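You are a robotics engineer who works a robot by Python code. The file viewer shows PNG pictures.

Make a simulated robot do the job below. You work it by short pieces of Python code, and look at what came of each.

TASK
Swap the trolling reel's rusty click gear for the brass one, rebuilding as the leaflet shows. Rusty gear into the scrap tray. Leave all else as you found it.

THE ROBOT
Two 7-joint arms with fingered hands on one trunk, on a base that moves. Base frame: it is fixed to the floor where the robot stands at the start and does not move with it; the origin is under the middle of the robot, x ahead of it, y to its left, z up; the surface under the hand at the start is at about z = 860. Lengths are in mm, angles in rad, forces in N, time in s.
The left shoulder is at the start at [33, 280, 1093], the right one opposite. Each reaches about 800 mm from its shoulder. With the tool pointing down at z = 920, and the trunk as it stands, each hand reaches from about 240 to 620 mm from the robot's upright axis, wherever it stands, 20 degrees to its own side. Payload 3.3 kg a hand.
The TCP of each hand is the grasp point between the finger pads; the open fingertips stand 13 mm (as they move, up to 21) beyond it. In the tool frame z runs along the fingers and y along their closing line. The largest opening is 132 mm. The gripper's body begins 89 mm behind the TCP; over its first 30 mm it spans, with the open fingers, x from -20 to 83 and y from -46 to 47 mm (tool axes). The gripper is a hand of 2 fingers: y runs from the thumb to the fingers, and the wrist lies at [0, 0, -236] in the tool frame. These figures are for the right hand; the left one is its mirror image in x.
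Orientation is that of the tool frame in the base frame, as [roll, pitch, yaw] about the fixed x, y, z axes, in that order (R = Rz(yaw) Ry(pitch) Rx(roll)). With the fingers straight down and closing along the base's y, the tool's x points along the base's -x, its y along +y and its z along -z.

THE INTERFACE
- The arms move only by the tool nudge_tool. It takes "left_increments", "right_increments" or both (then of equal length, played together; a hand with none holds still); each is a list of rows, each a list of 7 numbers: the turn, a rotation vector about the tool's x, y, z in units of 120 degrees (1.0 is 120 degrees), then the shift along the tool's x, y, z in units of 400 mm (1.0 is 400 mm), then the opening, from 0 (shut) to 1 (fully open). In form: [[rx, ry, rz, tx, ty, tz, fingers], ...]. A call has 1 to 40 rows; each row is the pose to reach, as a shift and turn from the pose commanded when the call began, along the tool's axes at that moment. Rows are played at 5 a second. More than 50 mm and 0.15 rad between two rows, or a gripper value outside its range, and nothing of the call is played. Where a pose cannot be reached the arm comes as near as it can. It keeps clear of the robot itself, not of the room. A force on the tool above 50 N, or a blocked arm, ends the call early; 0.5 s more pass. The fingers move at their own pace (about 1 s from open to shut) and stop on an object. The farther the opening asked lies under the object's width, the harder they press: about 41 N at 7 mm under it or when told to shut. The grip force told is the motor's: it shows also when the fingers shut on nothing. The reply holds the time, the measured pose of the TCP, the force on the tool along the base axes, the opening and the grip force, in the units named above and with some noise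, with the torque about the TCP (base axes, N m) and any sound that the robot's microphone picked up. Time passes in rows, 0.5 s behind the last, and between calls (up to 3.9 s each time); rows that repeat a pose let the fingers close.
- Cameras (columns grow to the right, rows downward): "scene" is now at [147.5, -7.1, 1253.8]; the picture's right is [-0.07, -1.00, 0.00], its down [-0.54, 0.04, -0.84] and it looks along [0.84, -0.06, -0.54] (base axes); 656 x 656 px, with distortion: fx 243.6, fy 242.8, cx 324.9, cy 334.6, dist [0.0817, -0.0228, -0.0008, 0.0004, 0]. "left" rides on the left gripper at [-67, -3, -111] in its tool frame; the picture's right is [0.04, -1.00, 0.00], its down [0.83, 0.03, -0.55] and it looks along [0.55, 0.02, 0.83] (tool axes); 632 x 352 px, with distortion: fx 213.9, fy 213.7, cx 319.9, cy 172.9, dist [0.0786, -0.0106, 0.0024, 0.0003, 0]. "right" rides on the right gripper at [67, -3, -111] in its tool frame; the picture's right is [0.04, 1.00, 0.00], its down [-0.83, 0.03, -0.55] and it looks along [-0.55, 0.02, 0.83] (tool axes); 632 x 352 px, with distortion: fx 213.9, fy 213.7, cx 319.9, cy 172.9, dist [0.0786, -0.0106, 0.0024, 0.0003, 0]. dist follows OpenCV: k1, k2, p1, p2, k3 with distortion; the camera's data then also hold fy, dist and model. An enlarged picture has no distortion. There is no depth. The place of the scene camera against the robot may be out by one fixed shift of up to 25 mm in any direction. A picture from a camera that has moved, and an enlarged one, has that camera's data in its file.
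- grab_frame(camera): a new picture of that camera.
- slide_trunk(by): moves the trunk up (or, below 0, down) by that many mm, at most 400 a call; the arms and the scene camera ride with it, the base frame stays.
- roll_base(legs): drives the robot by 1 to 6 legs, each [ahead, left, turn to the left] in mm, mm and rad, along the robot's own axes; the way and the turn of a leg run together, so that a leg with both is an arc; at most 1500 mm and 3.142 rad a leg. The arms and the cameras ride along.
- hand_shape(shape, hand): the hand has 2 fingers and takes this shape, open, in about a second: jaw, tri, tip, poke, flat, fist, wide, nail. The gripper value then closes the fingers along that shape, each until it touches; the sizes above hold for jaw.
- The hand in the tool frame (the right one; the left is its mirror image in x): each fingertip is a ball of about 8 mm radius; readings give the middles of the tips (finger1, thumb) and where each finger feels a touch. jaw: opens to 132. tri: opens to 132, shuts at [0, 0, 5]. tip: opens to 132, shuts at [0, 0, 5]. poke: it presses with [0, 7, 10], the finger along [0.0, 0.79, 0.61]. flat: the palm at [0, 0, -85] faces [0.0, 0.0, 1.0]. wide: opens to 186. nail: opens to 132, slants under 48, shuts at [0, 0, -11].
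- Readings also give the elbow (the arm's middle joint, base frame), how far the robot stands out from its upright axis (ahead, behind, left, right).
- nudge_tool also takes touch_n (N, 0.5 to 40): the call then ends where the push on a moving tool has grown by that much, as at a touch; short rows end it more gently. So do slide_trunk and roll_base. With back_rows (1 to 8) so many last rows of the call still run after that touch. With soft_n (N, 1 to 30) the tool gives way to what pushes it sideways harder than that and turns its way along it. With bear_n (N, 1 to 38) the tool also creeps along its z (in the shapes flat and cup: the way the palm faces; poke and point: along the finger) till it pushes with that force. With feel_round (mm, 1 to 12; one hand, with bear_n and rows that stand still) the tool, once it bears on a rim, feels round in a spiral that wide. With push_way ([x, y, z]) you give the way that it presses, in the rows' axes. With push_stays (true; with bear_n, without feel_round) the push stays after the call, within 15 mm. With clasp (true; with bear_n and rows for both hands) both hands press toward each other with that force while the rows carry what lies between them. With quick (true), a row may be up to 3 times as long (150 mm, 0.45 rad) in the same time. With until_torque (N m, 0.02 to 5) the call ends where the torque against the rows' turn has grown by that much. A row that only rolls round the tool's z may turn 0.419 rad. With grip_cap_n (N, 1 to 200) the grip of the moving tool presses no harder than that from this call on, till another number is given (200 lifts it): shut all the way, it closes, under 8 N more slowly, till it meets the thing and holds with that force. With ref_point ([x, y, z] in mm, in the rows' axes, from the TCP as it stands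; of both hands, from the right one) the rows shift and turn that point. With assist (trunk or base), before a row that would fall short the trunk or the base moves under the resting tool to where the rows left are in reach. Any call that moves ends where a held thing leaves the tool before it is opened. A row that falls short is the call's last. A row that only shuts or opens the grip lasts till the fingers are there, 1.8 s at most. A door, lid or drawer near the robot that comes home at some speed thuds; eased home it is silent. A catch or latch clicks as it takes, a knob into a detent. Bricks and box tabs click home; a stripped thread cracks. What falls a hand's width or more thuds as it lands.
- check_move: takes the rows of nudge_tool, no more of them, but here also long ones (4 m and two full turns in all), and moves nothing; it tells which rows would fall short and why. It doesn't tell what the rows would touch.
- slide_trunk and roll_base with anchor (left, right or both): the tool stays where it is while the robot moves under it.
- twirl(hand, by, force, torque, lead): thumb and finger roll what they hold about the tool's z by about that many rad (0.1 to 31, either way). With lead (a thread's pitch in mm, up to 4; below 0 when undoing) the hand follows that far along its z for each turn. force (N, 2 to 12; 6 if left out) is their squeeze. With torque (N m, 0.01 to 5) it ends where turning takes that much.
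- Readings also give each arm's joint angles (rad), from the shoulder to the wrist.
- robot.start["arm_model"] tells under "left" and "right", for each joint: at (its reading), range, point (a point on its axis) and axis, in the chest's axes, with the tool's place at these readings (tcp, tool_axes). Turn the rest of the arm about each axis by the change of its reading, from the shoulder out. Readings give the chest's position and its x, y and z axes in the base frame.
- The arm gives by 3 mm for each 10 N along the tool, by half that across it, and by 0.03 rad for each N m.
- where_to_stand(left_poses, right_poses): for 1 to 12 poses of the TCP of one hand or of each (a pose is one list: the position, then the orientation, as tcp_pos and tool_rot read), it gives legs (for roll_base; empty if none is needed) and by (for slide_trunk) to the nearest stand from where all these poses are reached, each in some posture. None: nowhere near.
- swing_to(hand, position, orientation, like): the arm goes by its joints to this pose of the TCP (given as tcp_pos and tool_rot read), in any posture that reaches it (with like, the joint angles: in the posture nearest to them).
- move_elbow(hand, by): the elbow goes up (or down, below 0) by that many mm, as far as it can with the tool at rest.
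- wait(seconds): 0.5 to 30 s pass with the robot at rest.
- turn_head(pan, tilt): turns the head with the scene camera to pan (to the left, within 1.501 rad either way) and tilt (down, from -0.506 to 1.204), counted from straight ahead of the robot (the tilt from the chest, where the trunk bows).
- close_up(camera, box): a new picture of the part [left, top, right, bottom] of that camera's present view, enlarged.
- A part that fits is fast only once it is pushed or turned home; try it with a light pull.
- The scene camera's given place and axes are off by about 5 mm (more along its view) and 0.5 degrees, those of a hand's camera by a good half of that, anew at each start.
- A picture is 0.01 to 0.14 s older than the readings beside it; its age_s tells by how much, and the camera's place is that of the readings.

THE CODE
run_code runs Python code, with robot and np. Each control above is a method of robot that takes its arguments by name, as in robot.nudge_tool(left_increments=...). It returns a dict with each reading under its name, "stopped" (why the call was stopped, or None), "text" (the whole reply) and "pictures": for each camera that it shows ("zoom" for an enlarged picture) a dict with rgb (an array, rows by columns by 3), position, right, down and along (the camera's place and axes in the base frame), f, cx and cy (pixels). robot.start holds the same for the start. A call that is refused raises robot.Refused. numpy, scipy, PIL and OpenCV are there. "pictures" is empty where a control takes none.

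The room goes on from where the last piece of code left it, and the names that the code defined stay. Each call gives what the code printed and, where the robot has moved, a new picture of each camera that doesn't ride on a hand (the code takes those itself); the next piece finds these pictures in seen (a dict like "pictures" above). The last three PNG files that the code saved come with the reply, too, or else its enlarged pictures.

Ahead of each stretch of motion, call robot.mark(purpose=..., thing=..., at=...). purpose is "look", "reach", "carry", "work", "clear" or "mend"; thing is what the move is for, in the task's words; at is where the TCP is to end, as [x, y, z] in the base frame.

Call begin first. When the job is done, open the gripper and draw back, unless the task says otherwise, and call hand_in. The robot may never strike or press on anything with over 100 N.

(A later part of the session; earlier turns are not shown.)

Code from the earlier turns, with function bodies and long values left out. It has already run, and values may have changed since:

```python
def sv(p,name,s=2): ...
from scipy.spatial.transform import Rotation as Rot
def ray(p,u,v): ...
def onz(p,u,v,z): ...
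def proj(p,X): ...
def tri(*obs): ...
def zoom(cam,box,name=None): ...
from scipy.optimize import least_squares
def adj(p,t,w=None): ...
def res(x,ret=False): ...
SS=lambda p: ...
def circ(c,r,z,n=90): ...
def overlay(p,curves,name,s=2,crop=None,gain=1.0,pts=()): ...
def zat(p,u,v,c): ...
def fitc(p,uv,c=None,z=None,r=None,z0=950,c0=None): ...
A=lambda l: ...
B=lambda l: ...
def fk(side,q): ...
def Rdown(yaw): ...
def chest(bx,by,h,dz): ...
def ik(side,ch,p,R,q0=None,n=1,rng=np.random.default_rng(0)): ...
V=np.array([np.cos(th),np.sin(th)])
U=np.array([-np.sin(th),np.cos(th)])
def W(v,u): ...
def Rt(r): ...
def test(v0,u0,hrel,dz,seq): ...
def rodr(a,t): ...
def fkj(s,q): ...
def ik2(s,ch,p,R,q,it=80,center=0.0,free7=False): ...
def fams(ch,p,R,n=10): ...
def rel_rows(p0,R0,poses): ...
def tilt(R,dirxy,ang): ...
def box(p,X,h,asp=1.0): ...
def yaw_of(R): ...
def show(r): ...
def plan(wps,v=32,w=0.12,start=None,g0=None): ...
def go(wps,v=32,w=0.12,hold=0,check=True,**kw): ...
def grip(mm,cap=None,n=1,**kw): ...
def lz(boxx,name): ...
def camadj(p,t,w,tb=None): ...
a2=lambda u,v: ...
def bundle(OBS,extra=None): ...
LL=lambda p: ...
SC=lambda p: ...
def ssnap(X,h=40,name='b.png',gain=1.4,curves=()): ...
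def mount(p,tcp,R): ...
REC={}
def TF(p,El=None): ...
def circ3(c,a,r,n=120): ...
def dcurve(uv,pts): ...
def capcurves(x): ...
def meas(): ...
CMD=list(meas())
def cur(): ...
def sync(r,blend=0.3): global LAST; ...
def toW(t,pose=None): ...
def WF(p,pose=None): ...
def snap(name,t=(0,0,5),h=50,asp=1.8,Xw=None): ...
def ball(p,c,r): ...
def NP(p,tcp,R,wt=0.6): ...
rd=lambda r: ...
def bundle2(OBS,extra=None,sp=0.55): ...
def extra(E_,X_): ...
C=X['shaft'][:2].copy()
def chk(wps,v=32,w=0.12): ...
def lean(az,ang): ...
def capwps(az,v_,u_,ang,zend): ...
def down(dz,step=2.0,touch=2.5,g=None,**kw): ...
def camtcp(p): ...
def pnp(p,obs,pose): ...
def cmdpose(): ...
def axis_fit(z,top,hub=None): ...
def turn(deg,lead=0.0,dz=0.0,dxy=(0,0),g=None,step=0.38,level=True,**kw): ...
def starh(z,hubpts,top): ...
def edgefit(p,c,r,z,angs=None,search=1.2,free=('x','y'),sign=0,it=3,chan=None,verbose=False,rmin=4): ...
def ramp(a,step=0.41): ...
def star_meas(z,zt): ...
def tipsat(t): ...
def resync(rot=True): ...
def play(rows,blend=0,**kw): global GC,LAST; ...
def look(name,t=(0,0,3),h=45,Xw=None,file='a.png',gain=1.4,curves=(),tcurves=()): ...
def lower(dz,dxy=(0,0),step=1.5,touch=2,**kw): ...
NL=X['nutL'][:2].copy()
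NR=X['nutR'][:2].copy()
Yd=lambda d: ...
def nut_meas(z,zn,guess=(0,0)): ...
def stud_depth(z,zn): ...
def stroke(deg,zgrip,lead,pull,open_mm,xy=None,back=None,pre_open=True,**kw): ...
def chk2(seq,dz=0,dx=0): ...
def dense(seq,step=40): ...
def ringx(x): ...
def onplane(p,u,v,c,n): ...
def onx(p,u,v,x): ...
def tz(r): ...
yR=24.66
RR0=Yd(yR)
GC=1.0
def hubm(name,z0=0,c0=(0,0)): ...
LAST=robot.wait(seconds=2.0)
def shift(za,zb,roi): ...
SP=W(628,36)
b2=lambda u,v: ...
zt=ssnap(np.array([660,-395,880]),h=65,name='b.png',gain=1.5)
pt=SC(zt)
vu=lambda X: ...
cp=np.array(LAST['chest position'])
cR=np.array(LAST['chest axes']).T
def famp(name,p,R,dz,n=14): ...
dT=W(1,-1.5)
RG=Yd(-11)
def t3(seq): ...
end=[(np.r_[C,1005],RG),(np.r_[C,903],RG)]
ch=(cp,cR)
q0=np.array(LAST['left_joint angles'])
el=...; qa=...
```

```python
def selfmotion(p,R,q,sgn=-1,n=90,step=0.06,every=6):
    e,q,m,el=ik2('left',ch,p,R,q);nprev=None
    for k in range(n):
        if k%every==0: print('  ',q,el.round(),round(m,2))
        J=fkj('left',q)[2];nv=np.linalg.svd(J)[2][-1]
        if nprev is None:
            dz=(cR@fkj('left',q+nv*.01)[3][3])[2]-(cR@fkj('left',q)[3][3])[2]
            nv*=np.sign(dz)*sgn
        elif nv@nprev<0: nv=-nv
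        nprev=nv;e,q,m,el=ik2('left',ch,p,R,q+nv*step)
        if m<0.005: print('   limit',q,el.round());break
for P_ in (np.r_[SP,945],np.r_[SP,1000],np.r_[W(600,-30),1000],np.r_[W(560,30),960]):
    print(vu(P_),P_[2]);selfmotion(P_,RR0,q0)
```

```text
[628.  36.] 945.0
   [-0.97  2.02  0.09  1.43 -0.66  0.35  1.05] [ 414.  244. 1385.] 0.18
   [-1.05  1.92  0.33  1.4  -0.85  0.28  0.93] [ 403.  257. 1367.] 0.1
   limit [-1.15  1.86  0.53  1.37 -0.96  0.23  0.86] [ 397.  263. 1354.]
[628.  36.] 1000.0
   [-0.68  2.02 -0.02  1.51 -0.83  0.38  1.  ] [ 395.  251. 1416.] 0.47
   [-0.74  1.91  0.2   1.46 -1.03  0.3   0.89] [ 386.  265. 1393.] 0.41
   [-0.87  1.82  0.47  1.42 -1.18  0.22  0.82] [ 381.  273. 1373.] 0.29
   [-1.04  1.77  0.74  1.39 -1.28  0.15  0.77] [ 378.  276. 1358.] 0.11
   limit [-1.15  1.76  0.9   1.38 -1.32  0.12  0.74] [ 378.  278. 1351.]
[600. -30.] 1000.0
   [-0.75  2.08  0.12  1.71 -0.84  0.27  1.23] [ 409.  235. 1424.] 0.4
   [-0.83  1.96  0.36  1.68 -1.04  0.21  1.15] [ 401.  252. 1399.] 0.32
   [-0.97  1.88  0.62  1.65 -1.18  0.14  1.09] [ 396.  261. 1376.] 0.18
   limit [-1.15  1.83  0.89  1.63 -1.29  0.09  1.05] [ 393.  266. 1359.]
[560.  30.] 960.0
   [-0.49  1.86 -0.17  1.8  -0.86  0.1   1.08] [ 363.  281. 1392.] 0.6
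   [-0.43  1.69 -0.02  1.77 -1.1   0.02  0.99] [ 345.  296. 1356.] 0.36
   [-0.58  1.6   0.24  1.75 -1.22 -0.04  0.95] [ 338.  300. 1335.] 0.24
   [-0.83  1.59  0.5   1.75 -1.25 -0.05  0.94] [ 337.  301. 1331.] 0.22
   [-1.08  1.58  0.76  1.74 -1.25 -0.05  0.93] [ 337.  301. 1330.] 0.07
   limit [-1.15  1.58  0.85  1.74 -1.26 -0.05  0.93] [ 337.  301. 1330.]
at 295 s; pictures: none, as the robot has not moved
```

```python
for P_ in (np.r_[W(545,20),1000],np.r_[W(520,0),1000],np.r_[W(490,-30),1000],np.r_[W(530,30),975],np.r_[W(510,0),975]):
    print(vu(P_),P_[2]);selfmotion(P_,Yd(10),q0,n=80,every=8)
```

```text
[545.  20.] 1000.0
   [-0.25  1.94 -0.32  1.95 -0.9   0.13  0.91] [ 351.  279. 1424.] 0.56
   [-0.    1.73 -0.32  1.91 -1.22  0.04  0.83] [ 333.  300. 1374.] 0.25
   [ 0.36  1.64 -0.56  1.89 -1.36 -0.01  0.8 ] [ 328.  304. 1350.] 0.11
   [ 0.71  1.61 -0.88  1.89 -1.4  -0.02  0.79] [ 327.  305. 1342.] 0.07
   [ 1.06  1.61 -1.21  1.89 -1.42 -0.03  0.78] [ 327.  305. 1338.] 0.05
   [ 1.41  1.6  -1.54  1.88 -1.44 -0.04  0.78] [ 326.  305. 1335.] 0.03
   [ 1.75  1.6  -1.88  1.88 -1.45 -0.05  0.78] [ 326.  305. 1332.] 0.01
   limit [ 1.97  1.61 -2.08  1.88 -1.46 -0.05  0.77] [ 326.  306. 1330.]
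[520.   0.] 1000.0
   [-0.25  1.94 -0.28  2.08 -0.93  0.06  1.02] [ 351.  279. 1424.] 0.44
   [-0.    1.71 -0.29  2.05 -1.25 -0.01  0.96] [ 334.  300. 1370.] 0.22
   [ 0.36  1.63 -0.55  2.04 -1.37 -0.04  0.94] [ 329.  304. 1347.] 0.1
   [ 0.71  1.61 -0.87  2.04 -1.41 -0.05  0.94] [ 328.  305. 1341.] 0.06
   [ 1.05  1.6  -1.21  2.03 -1.43 -0.06  0.93] [ 328.  305. 1337.] 0.04
   [ 1.4   1.6  -1.54  2.03 -1.44 -0.06  0.93] [ 327.  305. 1335.] 0.03
   [ 1.74  1.6  -1.87  2.03 -1.45 -0.07  0.93] [ 327.  305. 1332.] 0.01
   limit [ 1.92  1.6  -2.04  2.03 -1.46 -0.07  0.93] [ 327.  305. 1330.]
[490. -30.] 1000.0
   [-0.38  1.95 -0.13  2.22 -0.94 -0.02  1.2 ] [ 364.  271. 1425.] 0.29
   [-0.36  1.71  0.09  2.21 -1.27 -0.06  1.16] [ 347.  294. 1367.] 0.2
   [-0.63  1.62  0.45  2.2  -1.4  -0.08  1.15] [ 342.  298. 1343.] 0.07
   [-0.96  1.6   0.79  2.2  -1.43 -0.08  1.15] [ 341.  299. 1338.] 0.04
   limit [-1.15  1.6   1.01  2.2  -1.44 -0.09  1.15] [ 341.  299. 1336.]
[530.  30.] 975.0
   [-0.23  1.9  -0.42  1.97 -0.84  0.06  0.89] [ 346.  285. 1412.] 0.54
   [ 0.1   1.74 -0.55  1.95 -1.09 -0.01  0.82] [ 327.  302. 1374.] 0.37
   [ 0.47  1.68 -0.82  1.94 -1.2  -0.04  0.8 ] [ 321.  307. 1355.] 0.26
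   [ 0.82  1.65 -1.14  1.93 -1.26 -0.06  0.78] [ 318.  309. 1345.] 0.21
   [ 1.18  1.64 -1.46  1.92 -1.3  -0.07  0.77] [ 316.  310. 1338.] 0.17
   [ 1.53  1.65 -1.78  1.92 -1.33 -0.08  0.77] [ 314.  310. 1331.] 0.13
   [ 1.89  1.66 -2.1   1.91 -1.37 -0.1   0.76] [ 312.  310. 1323.] 0.09
   [ 2.25  1.68 -2.41  1.9  -1.43 -0.12  0.74] [ 310.  310. 1312.] 0.03
   limit [ 2.37  1.7  -2.5   1.9  -1.47 -0.14  0.74] [ 309.  310. 1306.]
[510.   0.] 975.0
   [-0.35  1.91 -0.27  2.08 -0.87 -0.01  1.03] [ 357.  280. 1411.] 0.43
   [-0.09  1.69 -0.3   2.06 -1.17 -0.07  0.97] [ 336.  300. 1361.] 0.3
   [ 0.27  1.62 -0.59  2.05 -1.27 -0.1   0.95] [ 330.  304. 1343.] 0.2
   [ 0.63  1.61 -0.91  2.05 -1.3  -0.11  0.94] [ 328.  305. 1338.] 0.17
   [ 0.97  1.6  -1.24  2.05 -1.32 -0.11  0.94] [ 328.  305. 1334.] 0.15
   [ 1.32  1.6  -1.58  2.05 -1.33 -0.12  0.94] [ 327.  305. 1332.] 0.14
   [ 1.66  1.6  -1.91  2.05 -1.34 -0.12  0.93] [ 326.  305. 1329.] 0.12
   [ 2.01  1.61 -2.25  2.04 -1.36 -0.12  0.93] [ 325.  305. 1326.] 0.11
   limit [ 2.36  1.62 -2.57  2.04 -1.39 -0.13  0.93] [ 324.  306. 1320.]
at 295 s; pictures: none, as the robot has not moved
```

```python
def swingpath(qa,qb,c_=None,n=21):
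    c_=c_ or ch;out=[]
    for s in np.linspace(0,1,n):
        e,Re,_,ps=fkj('left',qa+(qb-qa)*s);out.append((c_[0]+c_[1]@e,c_[1]@Re))
    return out
def family(p,R,q,c_=None,n=40,step=0.08):
    c_=c_ or ch;e,q,m,el=ik2('left',c_,p,R,q);res=[]
    if e>1: return res
    for sg in (1,-1):
        qq=q.copy();nprev=None
        for k in range(n):
            nv=np.linalg.svd(fkj('left',qq)[2])[2][-1]
            nv=nv*sg*np.sign(nv[0]) if nprev is None else (nv if nv@nprev>0 else -nv)
            nprev=nv;e,qq,m,el=ik2('left',c_,p,R,qq+nv*step)
            if m<0.08 or e>1: break
            res.append((qq.copy(),m,el))
    return res
qA=np.array([1.44,1.,-1.94,1.59,-1.1,-0.08,0.72])
for zs in (950,1000):
    e,qa,m,el=ik2('left',ch,np.r_[SP,zs],RR0,q0)
    for ze in (1010,1050,1090):
        best=[]
        for qb,m,el in family(np.r_[C,ze],RG,qA)[::2]:
            P_=np.array([p for p,_ in swingpath(qa,qb)]);best.append((round(P_[:,2].min()),qb,round(m,2),round(np.linalg.norm(np.diff(P_,axis=0),axis=1).sum())))
        best.sort(key=lambda b:-b[0]);print(zs,ze,best[0],best[len(best)//2][0],best[-1][0])
# from over the reel (B, trunk -50) to the tray (A)
c5=(cp+[0,0,-50],cR)
e,qa,m,el=ik2('left',c5,np.r_[C,1030],RG,[-0.8,2.35,0.3,1.85,-0.8,0.25,1.0]);print(qa,el)
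RT=tilt(RG,dT,0.55)
for qb,m,el in family(np.r_[W(468,-560),940],RT,[1.14,0.04,-1.39,1.,-0.8,-0.71,0.66],c5)[::5]:
    P_=np.array([p for p,_ in swingpath(qa,qb,c5,9)]);print(qb,round(m,2),[ (*vu(p).round(),p[2].round()) for p in P_[1:8:1]].__repr__().replace('np.float64',''))
```

```text
950 1010 (913, array([ 1.75,  1.07, -1.92,  1.77, -1.37,  0.04,  0.82]), np.float64(0.1), 425) 905 895
Traceback (most recent call last):
  File "code128", line 25, in <module>
    best.sort(key=lambda b:-b[0]);print(zs,ze,best[0],best[len(best)//2][0],best[-1][0])
                                              ~~~~^^^
IndexError: list index out of range
at 295 s; pictures: none, as the robot has not moved
```

```python
qA=np.array([2.0,1.0,-2.25,1.81,-1.2,0.13,0.87])
fmt=lambda P_:' '.join('(%d,%d,%d)'%(*vu(p),p[2]) for p in P_)
for zs in (945,1000):
    e,qa,m,el=ik2('left',ch,np.r_[SP,zs],RR0,q0)
    for ze in (1010,1050,1090):
        best=[]
        for qb,m,el in family(np.r_[C,ze],RG,qA)[::2]:
            P_=np.array([p for p,_ in swingpath(qa,qb)]);best.append((round(P_[:,2].min()),qb,round(float(m),2),fmt(P_[2:-1:3])))
        best.sort(key=lambda b:-b[0])
        if best: print(zs,ze,best[0],best[len(best)//2][0],best[-1][0])
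c5=(cp+[0,0,-50],cR)
e,qa,m,el=ik2('left',c5,np.r_[C,1030],RG,[-0.8,2.35,0.3,1.85,-0.8,0.25,1.0]);print(qa,el)
RT=tilt(RG,dT,0.55)
for qb,m,el in family(np.r_[W(468,-560),940],RT,[1.14,0.04,-1.39,1.,-0.8,-0.71,0.66],c5)[::5]:
    P_=np.array([p for p,_ in swingpath(qa,qb,c5,9)]);print(qb,round(m,2),fmt(P_[1:8]))
```

```text
945 1010 (912, array([ 1.74,  1.08, -1.91,  1.77, -1.37,  0.04,  0.82]), 0.09, '(621,76,961) (588,95,953) (550,60,927) (522,-8,912) (511,-79,921) (522,-128,953)') 903 891
945 1050 (925, array([ 1.97,  1.06, -2.06,  1.81, -1.39,  0.15,  0.86]), 0.08, '(620,75,963) (584,86,955) (544,40,932) (516,-36,924) (506,-107,943) (519,-146,984)') 915 910
945 1090 (931, array([ 2.22,  1.  , -2.28,  1.84, -1.35,  0.28,  0.88]), 0.12, '(618,74,964) (577,76,954) (536,14,933) (507,-73,935) (496,-142,965) (514,-167,1015)') 925 925
1000 1010 (931, array([ 1.74,  1.08, -1.91,  1.77, -1.37,  0.04,  0.82]), 0.09, '(614,68,1000) (579,76,978) (546,39,948) (522,-23,931) (514,-85,936) (525,-128,962)') 924 912
1000 1050 (945, array([ 1.97,  1.06, -2.06,  1.81, -1.39,  0.15,  0.86]), 0.08, '(612,67,1002) (575,67,980) (540,20,954) (516,-49,945) (508,-110,959) (521,-144,993)') 937 932
1000 1090 (954, array([ 2.22,  1.  , -2.28,  1.84, -1.35,  0.28,  0.88]), 0.12, '(609,65,1003) (568,56,980) (532,-5,956) (507,-84,956) (498,-143,981) (516,-164,1024)') 949 949
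[-0.68  2.37  0.31  1.9  -0.88  0.4   1.01] [ 425.41  171.9  1436.95]
[ 1.23  0.08 -1.29  1.13 -1.09 -0.72  0.84] 0.37 (631,-76,1034) (655,-26,994) (648,-32,923) (623,-103,854) (588,-218,817) (546,-348,823) (504,-465,867)
[ 1.36  0.08 -1.56  1.16 -1.03 -0.55  1.03] 0.44 (625,-71,1031) (641,-25,985) (627,-42,911) (596,-124,846) (557,-245,816) (515,-369,826) (483,-474,869)
[ 1.5   0.05 -1.82  1.19 -0.93 -0.39  1.22] 0.45 (619,-67,1028) (626,-27,976) (605,-57,900) (567,-152,839) (522,-276,816) (480,-392,830) (459,-484,870)
[ 1.63 -0.01 -2.08  1.23 -0.8  -0.25  1.4 ] 0.39 (613,-65,1024) (612,-32,966) (582,-77,888) (536,-185,833) (483,-309,819) (440,-415,834) (432,-493,869)
[ 1.74 -0.09 -2.33  1.26 -0.64 -0.13  1.6 ] 0.23 (607,-64,1019) (598,-40,955) (559,-101,877) (503,-220,830) (440,-344,822) (396,-435,836) (404,-499,865)
[ 1.15  0.07 -1.14  1.12 -1.11 -0.83  0.73] 0.36 (634,-79,1036) (663,-28,999) (660,-29,930) (638,-92,860) (604,-205,819) (562,-336,822) (515,-459,865)
[ 1.01  0.04 -0.89  1.13 -1.1  -1.02  0.51] 0.37 (639,-86,1038) (676,-35,1006) (680,-28,942) (662,-81,871) (631,-188,825) (586,-321,822) (531,-451,863)
[ 0.89 -0.01 -0.68  1.16 -1.01 -1.18  0.26] 0.39 (642,-95,1038) (686,-47,1012) (697,-34,953) (685,-78,883) (654,-177,832) (607,-310,824) (545,-446,862)
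[ 0.79 -0.06 -0.54  1.22 -0.84 -1.3  -0.02] 0.34 (644,-105,1038) (693,-61,1017) (711,-46,963) (704,-83,895) (675,-175,842) (626,-305,828) (556,-443,863)
[ 0.71 -0.11 -0.48  1.27 -0.61 -1.37 -0.31] 0.3 (644,-115,1037) (699,-77,1020) (723,-62,972) (720,-93,908) (693,-178,853) (642,-303,835) (567,-441,865)
[ 0.65 -0.14 -0.46  1.31 -0.33 -1.4  -0.59] 0.26 (644,-124,1037) (703,-93,1024) (734,-77,982) (736,-103,921) (710,-181,866) (658,-302,842) (577,-440,867)
[ 0.61 -0.18 -0.47  1.33 -0.05 -1.41 -0.86] 0.22 (645,-133,1037) (709,-107,1029) (745,-90,993) (752,-110,936) (728,-181,879) (674,-299,850) (587,-437,870)
[ 0.6  -0.23 -0.48  1.32  0.24 -1.41 -1.14] 0.18 (647,-141,1039) (716,-120,1037) (758,-101,1008) (769,-113,954) (747,-177,894) (690,-291,858) (597,-432,872)
at 295 s; pictures: none, as the robot has not moved
```

```python
for S_ in ((*SP,950),(*W(600,25),975),(*W(570,20),1000)):
    e,qa,m,el=ik2('left',ch,np.array(S_),RR0,q0)
    for Ee in ((520,-20,1010),(540,-40,1020),(510,-60,1020),(560,-30,1020)):
        best=[]
        for qb,m,el in family(np.r_[W(*Ee[:2]),Ee[2]],Yd(0),[1.9,1.4,-2.2,1.9,-1.25,0.0,0.8])[::2]:
            if m<0.15: continue
            P_=np.array([p for p,_ in swingpath(qa,qb)]);best.append((round(P_[:,2].min()),qb,round(float(m),2),fmt(P_[2:-1:4])))
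        best.sort(key=lambda b:-b[0])
        if best: print(vu(S_),S_[2],Ee,best[0],best[-1][0])
```

```text
at 295 s; pictures: none, as the robot has not moved
```

```python
for Ee in ((520,-20,1010),(540,-40,1020),(510,-60,1020),(560,-30,980),(520,-20,970),(500,-60,980)):
    famp(str(Ee),np.r_[W(*Ee[:2]),Ee[2]],Yd(0),0,n=12)
for ze in (1005,1030,1050):
    famp('C%d'%ze,np.r_[C,ze],RG,0,n=12)
```

```text
(520, -20, 1010) 0 [-0.35  1.99 -0.16  2.1  -0.91  0.08  0.93] m0.41 el[ 363.  267. 1435.] | [2.   0.14 2.1  2.11 0.86 0.09 1.31] m0.41 el[ 486.   11. 1443.]
(540, -40, 1020) 0 [-0.49  2.08 -0.03  2.03 -0.87  0.16  0.97] m0.48 el[ 383.  247. 1448.] | [ 2.22  1.41 -2.37  1.98 -1.39  0.03  0.86] m0.07 el[ 367.  283. 1361.] | [2.02 0.09 2.12 2.03 0.86 0.16 1.41] m0.45 el[ 482.   -2. 1449.]
(510, -60, 1020) 0 [2.05 0.01 2.16 2.17 0.84 0.1  1.4 ] m0.35 el[ 475.  -26. 1456.] | [-0.52  2.09  0.03  2.17 -0.88  0.09  1.11] m0.35 el[ 388.  242. 1450.]
(560, -30, 980) 0 [ 1.84  1.41 -2.11  1.82 -1.29 -0.03  0.72] m0.17 el[ 374.  280. 1342.] | [-0.7   2.09 -0.02  1.89 -0.72  0.15  0.91] m0.45 el[ 405.  238. 1429.] | [1.87 0.16 2.14 1.87 0.9  0.11 1.48] m0.43 el[ 498.   14. 1406.]
(520, -20, 970) 0 [-0.59  2.   -0.11  2.05 -0.76  0.01  0.92] m0.47 el[ 385.  258. 1420.] | [ 1.86  0.16  2.15  2.04  0.89 -0.01  1.36] m0.42 el[ 499.   11. 1401.]
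(500, -60, 980) 0 [-0.71  2.05  0.1   2.15 -0.82 -0.03  1.1 ] m0.36 el[ 402.  243. 1422.] | [ 1.85  1.4  -2.14  2.12 -1.3  -0.11  1.02] m0.17 el[ 377.  279. 1343.] | [ 1.91  0.02  2.2   2.15  0.86 -0.03  1.42] m0.36 el[ 489.  -28. 1417.]
C1005 0 [ 1.91  1.03 -2.19  1.79 -1.21  0.1   0.86] m0.25 el[ 448.  207. 1378.] | [ 1.94 -0.13  2.23  1.84  0.9   0.2   1.62] m0.27 el[ 474.  -68. 1425.] | [-0.94  2.33  0.38  1.85 -0.8   0.23  1.  ] m0.22 el[ 453.  170. 1438.]
C1030 0 [ 2.02  1.02 -2.24  1.82 -1.24  0.15  0.88] m0.22 el[ 444.  208. 1395.] | [-0.86  2.3   0.41  1.87 -0.88  0.27  0.99] m0.26 el[ 444.  177. 1449.]
C1050 0 [-0.81  2.3   0.42  1.88 -0.93  0.3   0.98] m0.27 el[ 438.  181. 1458.] | [ 2.08 -0.13  2.22  1.88  0.88  0.32  1.58] m0.27 el[ 458.  -65. 1464.] | [ 2.11  1.01 -2.28  1.83 -1.27  0.2   0.89] m0.2 el[ 440.  208. 1409.]
at 295 s; pictures: none, as the robot has not moved
```

```python
robot.mark(purpose='reach',thing='rusty click gear',at=[float(C[0]),float(C[1]),904.0])
p,R=cur()
r=go([(np.r_[p[:2],935],None,40),(np.r_[p[:2],992],None,48)],v=22)
z=look('spool_park',Xw=np.r_[SP,912],h=75)
d_=np.array([np.cos(np.radians(yR)),np.sin(np.radians(yR))])
OBS=[(C,4,987),(NL,5.5,957.5),(NR,5.5,957.5),(C-60*d_,5.5,937),(C+60*d_,5.5,937),(SP,72,916)]
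HP=[((0,s*y,z_),r_) for s in(1,-1) for y,z_,r_ in((32,5,8),(44,-12,11),(52,-25,11),(60,-42,13),(45,-70,13))]+[((-67,0,-111),22),((0,0,-110),45)]
def clear(path):
    best=(1e9,)
    for p,R in path:
        for t,r_ in HP:
            X_=p+R@np.array(t,float)
            for c,rr,zt_ in OBS:
                dh=max(0,np.linalg.norm(X_[:2]-c)-rr);dv=max(0,X_[2]-zt_);dd=np.hypot(dh,dv)-r_
                if dd<best[0]: best=(round(dd),vu(c),vu(p),round(p[2]))
    return best
qa=np.array(LAST['left_joint angles']);print(qa)
for ze in (1075,1090):
  for qb,m,el in family(np.r_[C,ze],RG,qA)[::3]:
    pa=swingpath(qa,qb,n=41);print(ze,qb,round(m,2),round(min(p[2] for p,_ in pa)),clear(pa),round(max(vu(p)[0] for p,_ in pa)))
```

```text
clock 296.8 | tcp_pos [573.9, 258.5, 992.8] | tool_rot [3.14, 0.007, 0.428] | wrist_force [-0.6, -0.5, -0.4] | moment [0.04, 0.02, 0.0] | gripper_width 48.8 | finger_force 0.1 | fingertips [[0.0, 32.4, 4.9], [0.3, -33.4, 4.3]] | joint angles [-0.698, 2.011, -0.026, 1.508, -0.808, 0.377, 1.004] | STOP None
   >> left joints allow a turn about the tool's z of: [4.712, -2.094]
   meas-cmd [ 0.14 -0.22  0.8 ] [-4.36  5.7  -2.39]
   cam-cmd [ 0.19 -1.24  0.55] cmd [573.76 258.72 992.  ]
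[-0.7   2.01 -0.03  1.51 -0.81  0.38  1.  ]
1075 [ 2.18  1.01 -2.28  1.84 -1.31  0.25  0.89] 0.15 945 (16, array([ 501.4, -148.5]), array([ 500.3, -103.9]), 953) 626
1075 [ 2.28  0.96 -2.46  1.86 -1.2   0.29  0.92] 0.11 938 (8, array([ 501.4, -148.5]), array([ 491.8, -112.9]), 945) 626
1090 [ 2.22  1.   -2.28  1.84 -1.35  0.28  0.88] 0.12 951 (19, array([557.5, -84.6]), array([521.4, -33.1]), 951) 626
1090 [ 2.32  0.95 -2.45  1.86 -1.24  0.32  0.91] 0.12 944 (13, array([ 501.4, -148.5]), array([ 496. , -105.3]), 949) 626
at 297 s; pictures: scene, a.png
```

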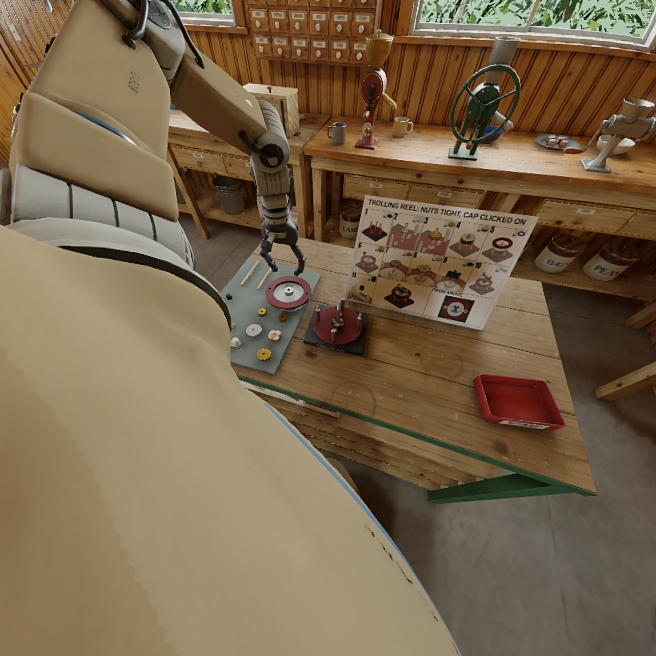

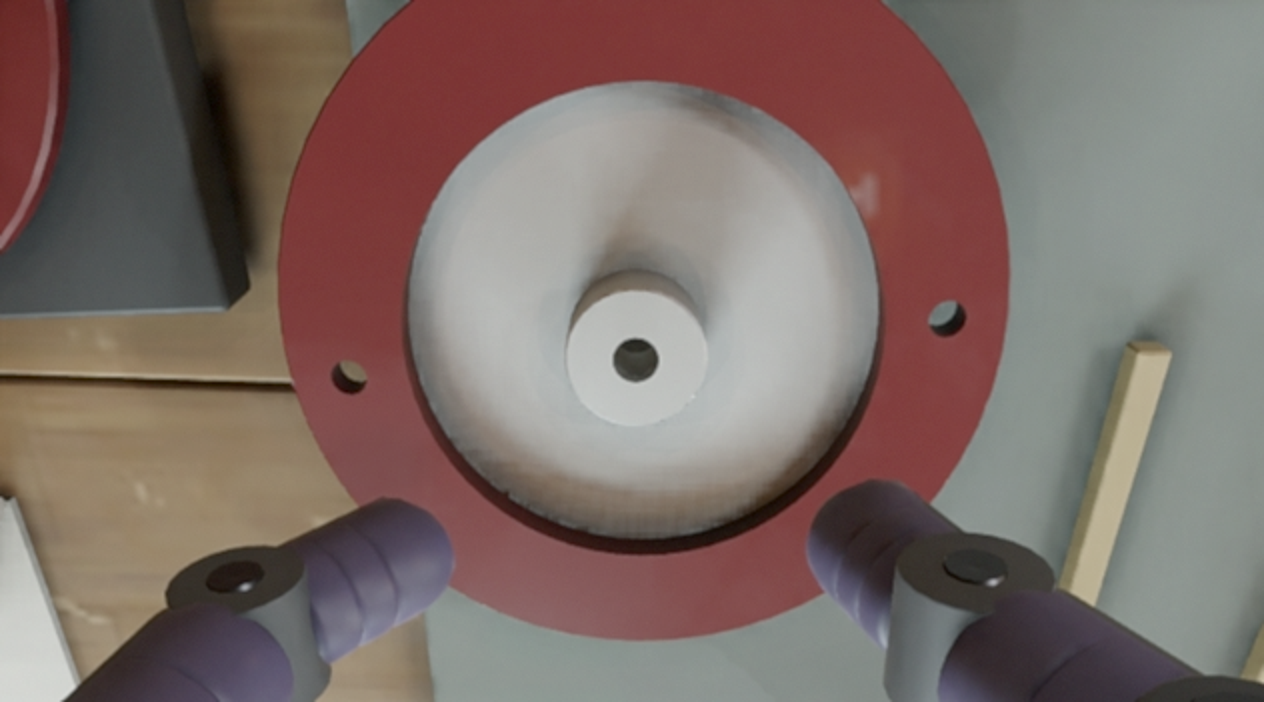

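```python
out=[]
for v_ in (500,525,550):
  for u_ in (-145,-175,-205):
    for ze in (1040,1070,1100):
        fam=family(np.r_[W(v_,u_),ze],RG,qA,n=8,step=0.12)
        if not fam: continue
        qb,m,el=max(fam,key=lambda f:f[1])
        pa=swingpath(qa,qb,n=31);cl=clear(pa)
        print(v_,u_,ze,qb,round(m,2),round(min(p[2] for p,_ in pa)),cl[0],cl[2])
```

```text
500 -145 1040 [ 2.13  1.05 -2.3   2.13 -1.24  0.11  1.14] 0.23 943 25 [470.4 -99.1]
500 -145 1070 [ 2.28  1.03 -2.36  2.16 -1.25  0.2   1.16] 0.21 955 29 [ 474.6 -103.9]
500 -145 1100 [ 2.42  0.99 -2.41  2.16 -1.26  0.3   1.16] 0.15 964 30 [515.9 -30.2]
500 -175 1040 [ 2.09  0.94 -2.26  2.08 -1.2   0.13  1.2 ] 0.27 935 16 [ 471.9 -106.2]
500 -175 1070 [ 2.22  0.92 -2.32  2.1  -1.2   0.22  1.22] 0.24 946 17 [ 477.8 -108.4]
500 -175 1100 [ 2.3   0.92 -2.29  2.11 -1.26  0.3   1.22] 0.2 959 24 [516.2 -37.6]
500 -205 1040 [ 2.05  0.83 -2.24  2.02 -1.17  0.15  1.24] 0.3 927 8 [ 475.8 -107. ]
500 -205 1070 [ 2.18  0.81 -2.29  2.04 -1.16  0.24  1.26] 0.27 939 7 [ 483.2 -106.3]
500 -205 1100 [ 2.25  0.82 -2.27  2.04 -1.22  0.32  1.26] 0.24 951 18 [514.5 -49.3]
525 -145 1040 [ 2.13  1.03 -2.31  2.02 -1.23  0.14  1.04] 0.24 938 16 [ 478.7 -106. ]
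525 -145 1070 [ 2.27  1.01 -2.38  2.04 -1.25  0.22  1.05] 0.19 949 22 [486.3 -94.8]
525 -145 1100 [ 2.35  1.01 -2.35  2.04 -1.31  0.3   1.05] 0.15 961 28 [517.  -32.1]
525 -175 1040 [ 2.08  0.93 -2.28  1.97 -1.19  0.16  1.1 ] 0.27 930 9 [ 477.6 -114.5]
525 -175 1070 [ 2.21  0.91 -2.34  1.99 -1.2   0.25  1.11] 0.22 941 12 [488.  -98.2]
525 -175 1100 [ 2.29  0.91 -2.32  1.99 -1.27  0.32  1.1 ] 0.2 953 21 [ 490.3 -108. ]
525 -205 1040 [ 2.04  0.83 -2.25  1.9  -1.17  0.19  1.14] 0.3 922 4 [ 479.  -116.8]
525 -205 1070 [ 2.16  0.81 -2.31  1.92 -1.17  0.27  1.16] 0.25 933 1 [ 484.  -116.5]
525 -205 1100 [ 2.24  0.81 -2.29  1.92 -1.23  0.34  1.15] 0.24 945 11 [ 494.7 -104.4]
550 -145 1040 [ 2.11  1.01 -2.33  1.89 -1.22  0.17  0.94] 0.24 932 5 [ 488.3 -113.5]
550 -145 1070 [ 2.2   1.01 -2.31  1.9  -1.29  0.23  0.94] 0.18 945 16 [ 493.  -108.9]
550 -145 1100 [ 2.32  0.98 -2.37  1.91 -1.31  0.32  0.94] 0.16 954 22 [516.5 -41.7]
550 -175 1040 [ 2.07  0.91 -2.3   1.84 -1.18  0.2   1.  ] 0.27 924 2 [ 488.9 -106.4]
550 -175 1070 [ 2.15  0.91 -2.28  1.85 -1.25  0.26  1.  ] 0.21 937 5 [ 491.1 -115.8]
550 -175 1100 [ 2.27  0.88 -2.34  1.86 -1.26  0.34  1.  ] 0.21 945 14 [520.3 -37.2]
550 -205 1040 [ 2.03  0.81 -2.27  1.78 -1.16  0.23  1.04] 0.29 915 -6 [ 488.8 -107.6]
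550 -205 1070 [ 2.1   0.82 -2.25  1.79 -1.22  0.28  1.04] 0.24 928 -6 [ 491.4 -116.9]
550 -205 1100 [ 2.22  0.79 -2.32  1.8  -1.22  0.37  1.04] 0.24 937 4 [ 495.  -115.6]
at 297 s; pictures: none, as the robot has not moved
```

```python
PE=np.r_[W(503,-140),1068]
fam=family(PE,RG,qA,n=10,step=0.08);qb,m,el=max(fam,key=lambda f:f[1])
pa=swingpath(qa,qb,n=41);print(qb,m,min(p[2] for p,_ in pa),clear(pa))
assert clear(pa)[0]>=25
LAST=robot.swing_to(hand='left',position=[float(x) for x in PE],orientation=[float(x) for x in Rot.from_matrix(RG).as_euler('xyz')],like=[float(x) for x in qb])
show(LAST);CMD[0]=PE.copy();CMD[1]=RG.copy();resync()
print(chk([(np.r_[C,1008],RG,None,10),(np.r_[C,903],RG)]))
```

```text
[ 2.28  1.04 -2.37  2.15 -1.26  0.19  1.13] 0.19821437634062455 954.4732700141351 (29, array([ 501.4, -148.5]), array([478.7, -93.7]), 958)
  clock 301.7 | tcp_pos [521.0, 48.5, 1069.7] | tool_rot [-3.14, 0.005, -0.189] | wrist_force [0.2, 0.1, -0.8] | moment [0.02, -0.05, 0.04] | gripper_width 49.0 | finger_force 0.0 | fingertips [[0.0, 32.4, 4.9], [0.3, -33.4, 4.3]] | joint angles [2.241, 1.075, -2.276, 2.157, -1.325, 0.194, 1.138] | STOP None
   resync [ 519.59   49.54 1068.1 ] moved [-0.17 -0.02  0.1 ] [ 0.   -0.   -0.15]
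8 every row is in reach
True
at 302 s; pictures: scene
```

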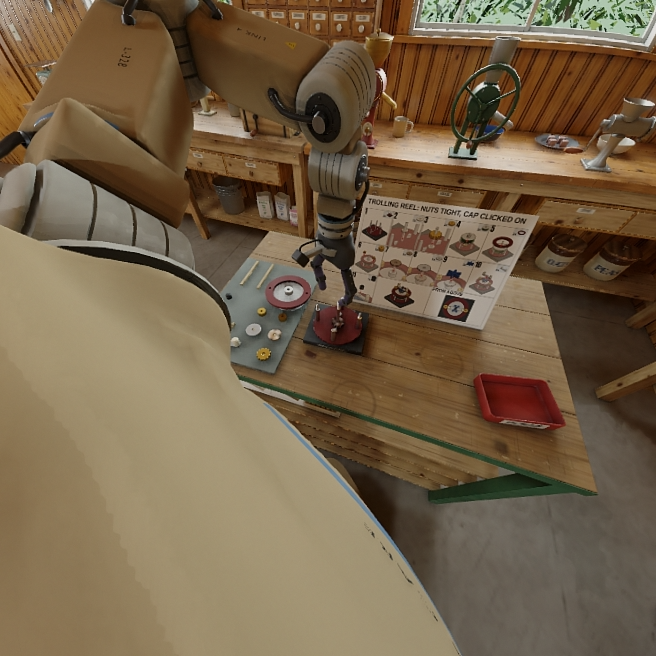

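```python
r=go([(np.r_[C,1005],RG,None,25),(np.r_[C,921],RG,49)],v=[30,24])
gc=[circ(C,19,903),circ(C,15.5,903),circ(C,3,986.7)]
z=look('g0',Xw=np.r_[C,903],h=50,curves=gc,gain=1.7)
ssnap(np.r_[C,945],h=50,name='b.png',gain=2.0)
```

```text
clock 304.4 | tcp_pos [576.6, 65.8, 920.1] | tool_rot [-3.14, -0.001, -0.189] | wrist_force [-0.2, 0.1, -0.2] | moment [0.02, 0.01, -0.01] | gripper_width 49.0 | finger_force 0.1 | fingertips [[0.0, 32.4, 4.9], [0.3, -33.4, 4.3]] | joint angles [1.621, 0.993, -2.145, 1.667, -1.035, -0.026, 0.798] | STOP None
   >> left joints allow a turn about the tool's z of: [3.84, -2.269]
   meas-cmd [ 0.76 -0.33 -0.9 ] [ 1.37 -1.28  2.99]
   cam-cmd [ 0.08 -1.67 -1.23] cmd [575.84  66.13 921.  ]
at 304 s; pictures: scene, a.png, b.png
```

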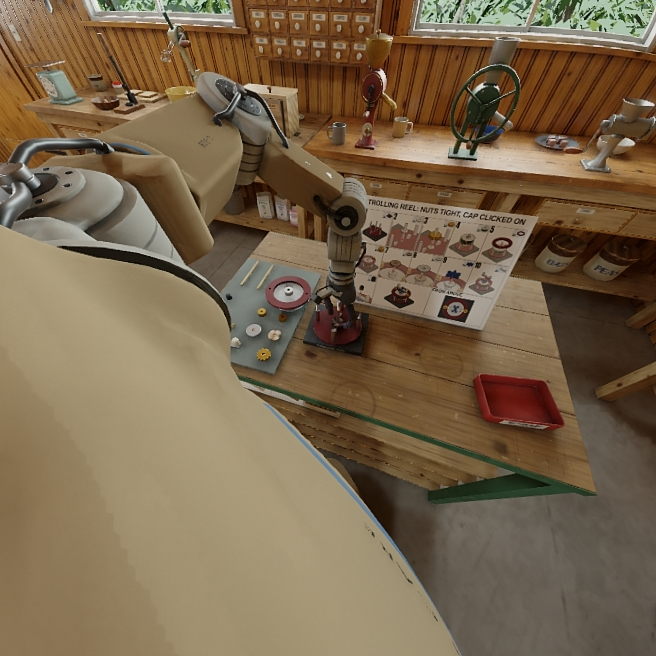

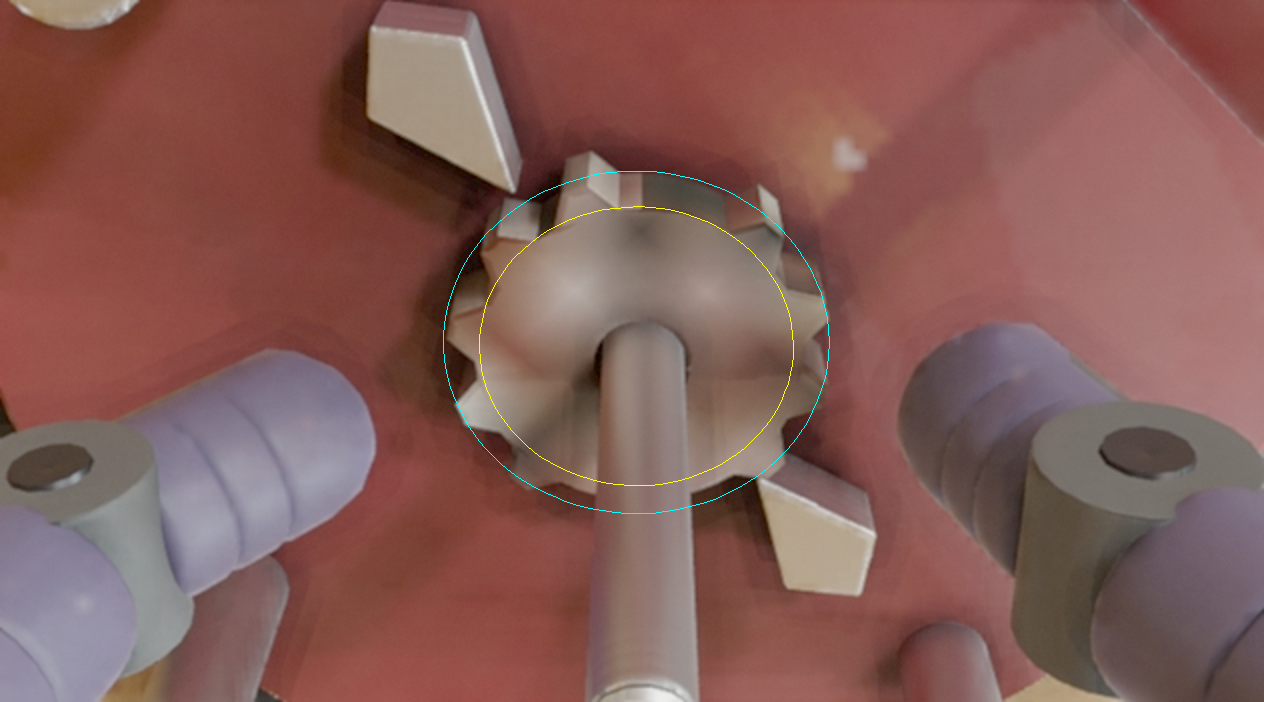

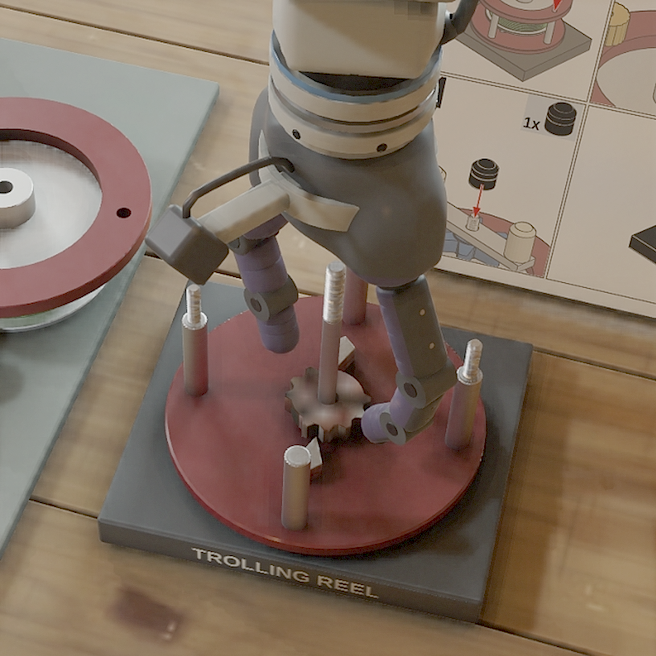

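```python
pt=TF(z);zt_=920.0-903
T_=[(460,412),(449,330),(517,218),(597,178),(772,219),(826,316),(817,403),(774,467),(522,478)]
P_=np.array([onz(pt,*a2(*t),zt_)[:2] for t in T_])
s=least_squares(lambda x:np.linalg.norm(P_-x[:2],axis=1)-x[2],[0,0,19]);print(s.x,np.degrees(np.arctan2(*(P_-s.x[:2]).T[::-1])))
for zp in (19,21):
    print('pawl tips',[np.linalg.norm(onz(pt,*a2(*t),zp)[:2]-s.x[:2]).round(1) for t in [(514,192),(759,480)]],[onz(pt,*a2(*t),zp)[:2] for t in [(514,192),(759,480)]])
print('shaft y',(onz(pt,*a2(598,400),10)+onz(pt,*a2(688,400),10))/2)
r=lower(19,dxy=(0.2,-0.4),step=3,touch=2)
```

```text
[-0.2  -0.3  18.74] [  73.01  101.29  144.46  170.64 -137.19 -101.64  -71.47  -45.09   42.77]
pawl tips [np.float64(20.0), np.float64(20.1)] [array([-16.94,  10.68]), array([ 15.95, -12.26])]
pawl tips [np.float64(19.5), np.float64(21.2)] [array([-16.14,  10.9 ]), array([ 17.25, -12.38])]
shaft y [ 0.68 -0.69 10.  ]
  clock 306.5 | tcp_pos [576.7, 65.8, 905.0] | tool_rot [3.142, -0.001, -0.189] | wrist_force [0.3, 0.4, 2.8] | moment [-0.02, 0.01, 0.01] | gripper_width 48.7 | finger_force 0.0 | fingertips [[0.0, 32.4, 4.9], [0.3, -33.4, 4.3]] | joint angles [1.574, 0.979, -2.147, 1.632, -0.995, -0.037, 0.78] | STOP stopped in row 7 (left hand): the force on the tool changed by as much as was asked; the commanded pose now lies on the row's line, as far along as the tool got
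   >> left_touch: [[0.6, 31.7, 15.2], -] / left joints allow a turn about the tool's z of: [3.84, -2.269] / stopped in row 7 (left hand): the force on the tool changed by as much as was asked; the commanded pose now lies on the row's line, as far along as the tool got
   resync [576.09  66.54 903.43] moved [-0.02  0.05  1.43] 
   meas-cmd [ 0.61 -0.74  1.57] [ 0.21 -1.06  2.99]
at 307 s; pictures: scene
```

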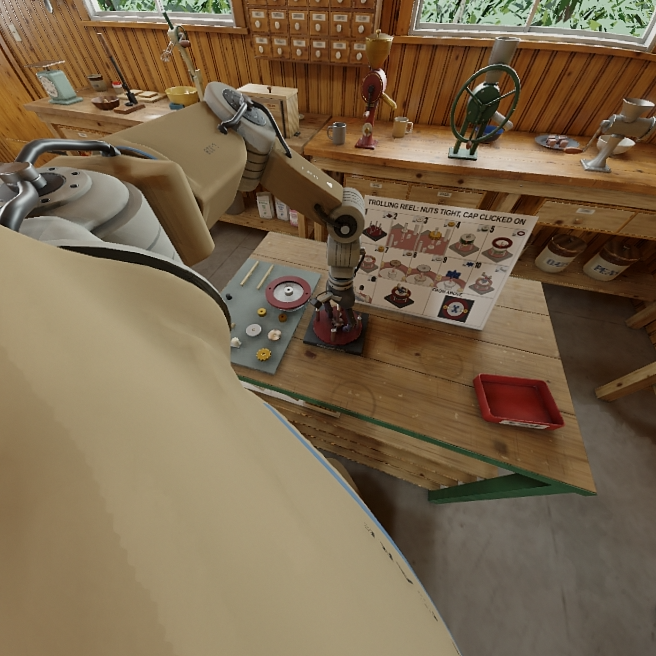

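```python
p,R=cur();q=p+[0,0,1.8]
r=play(rel_rows(p,R,[(q,R,44/132),(q,R,0),(q,R,0),(q,R,0)]),grip_cap_n=8)
REC['gear_reel']=cur()
z=look('g1',t=(0,0,3),h=50,gain=1.7)
```

```text
clock 308.0 | tcp_pos [575.2, 66.2, 905.1] | tool_rot [3.142, -0.001, -0.189] | wrist_force [-0.2, -0.8, -0.3] | moment [0.0, -0.01, -0.01] | gripper_width 34.4 | finger_force 8.3 | fingertips [[0.7, 23.1, 4.7], [-0.6, -24.8, 4.2]] | joint angles [1.578, 0.983, -2.145, 1.635, -0.998, -0.037, 0.78] | STOP None
   >> left_mean force: [-0.21, -0.57, 0.15] / left_touch: [[-0.1, 16.3, 4.6], [0.2, -18.3, 4.2]] / left joints allow a turn about the tool's z of: [3.84, -2.269]
   meas-cmd [-0.89 -0.34 -0.13] [ 0.21 -1.06  2.99]
   cam-cmd [ 0.57 -0.07  0.42] cmd [576.09  66.54 905.23]
at 308 s; pictures: scene, a.png
```

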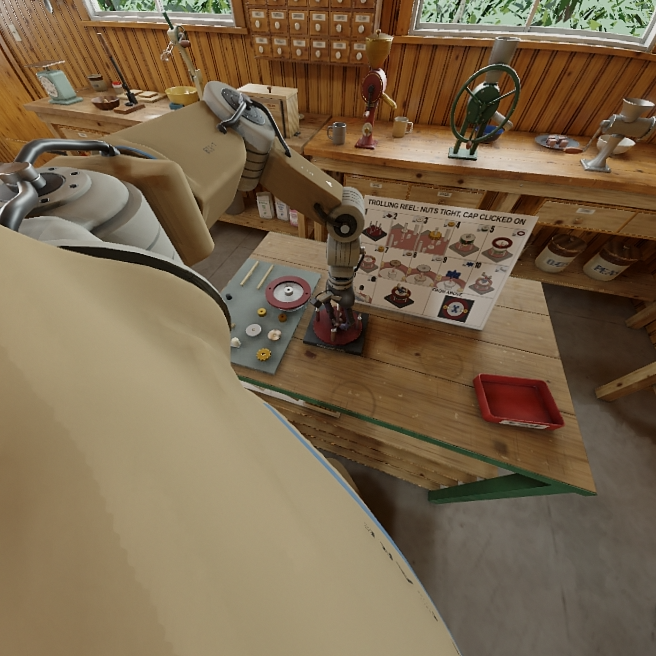

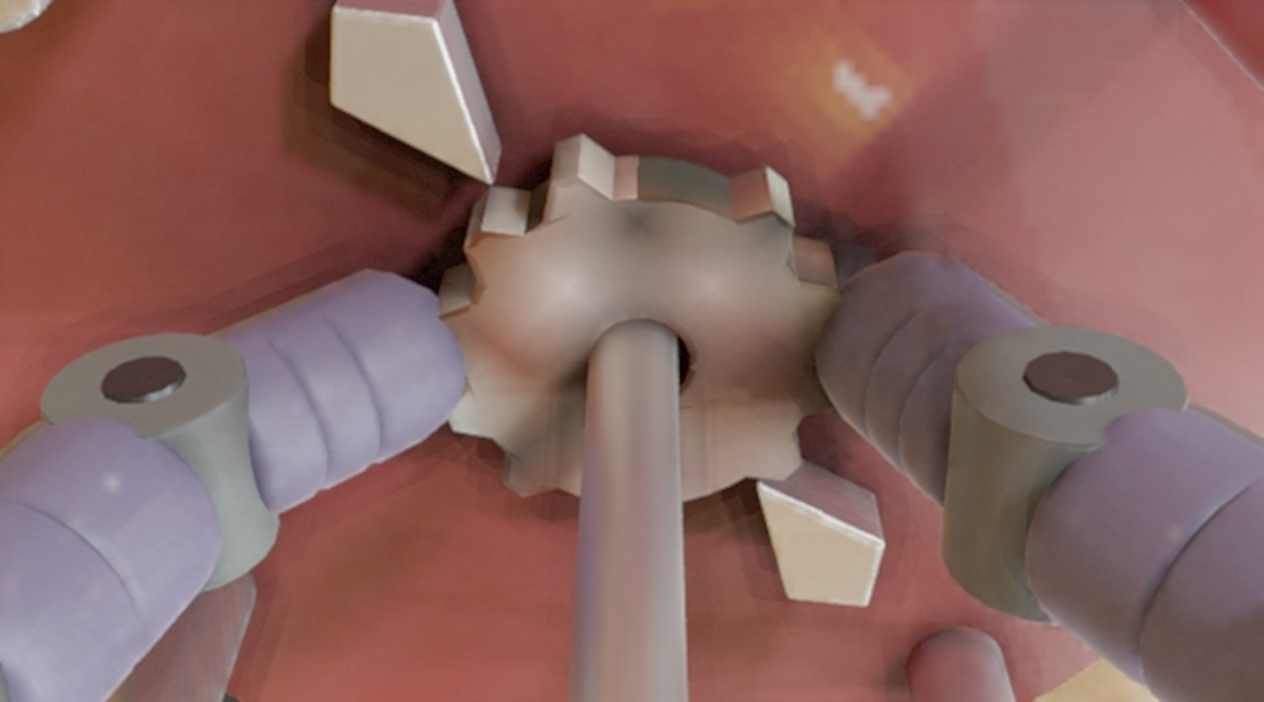

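```python
TP=W(468,-578)
robot.mark(purpose='carry',thing='rusty gear, into the scrap tray',at=[*map(float,TP),886.0])
p,R=cur()
r=play(rel_rows(p,R,[(p+[0,0,d],R,0) for d in (2,7,15,26,38,47,52)]))
z=look('g2',t=(0,0,20),h=70,gain=1.7)
ssnap(np.r_[C,915],h=30,name='b.png',gain=2.0)
for tl in (0.35,0.42,0.5,0.58):
    RT=tilt(Yd(-35),dT,tl)
    print(tl,end=' ');chk([(np.r_[p[:2],1015],None,None,6),(np.r_[W(500,-380),990],tilt(Yd(-25),dT,tl*0.6),None,80),(np.r_[W(468,-570),935],RT,None,25),(np.r_[TP,880],RT)])
```

```text
clock 310.0 | tcp_pos [576.0, 66.4, 958.4] | tool_rot [3.142, -0.001, -0.189] | wrist_force [0.1, -0.4, -1.2] | moment [0.0, 0.02, -0.03] | gripper_width 34.0 | finger_force 8.3 | fingertips [[0.7, 23.1, 4.7], [-0.6, -24.8, 4.2]] | joint angles [1.714, 1.042, -2.098, 1.74, -1.157, 0.0, 0.819] | STOP None
   >> left_touch: [[0.6, 16.9, 5.5], [0.3, -18.9, 4.0]] / left joints allow a turn about the tool's z of: [3.84, -2.269]
   meas-cmd [-0.09 -0.14  1.17] [ 0.21 -1.06  2.99]
   cam-cmd [-0.87 -0.86 -0.33] cmd [576.09  66.54 957.23]
0.35 19 left hand would fall short: row 17, 18, 19 (row 17: the arm would meet the robot's body; short by 8.0 mm and 0.0 rad; the last pose is in reach with the trunk moved by -150.0 mm; with assist the robot looks for a place from which the rows are in reach)
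0.42 19 left hand would fall short: row 19 (row 19: the arm would meet the robot's body; short by 13.0 mm and 0.0 rad; another posture of the arm reaches the last pose; with assist the robot looks for a place from which the rows are in reach)
0.5 19 every row is in reach
0.58 19 every row is in reach
at 310 s; pictures: scene, a.png, b.png
```

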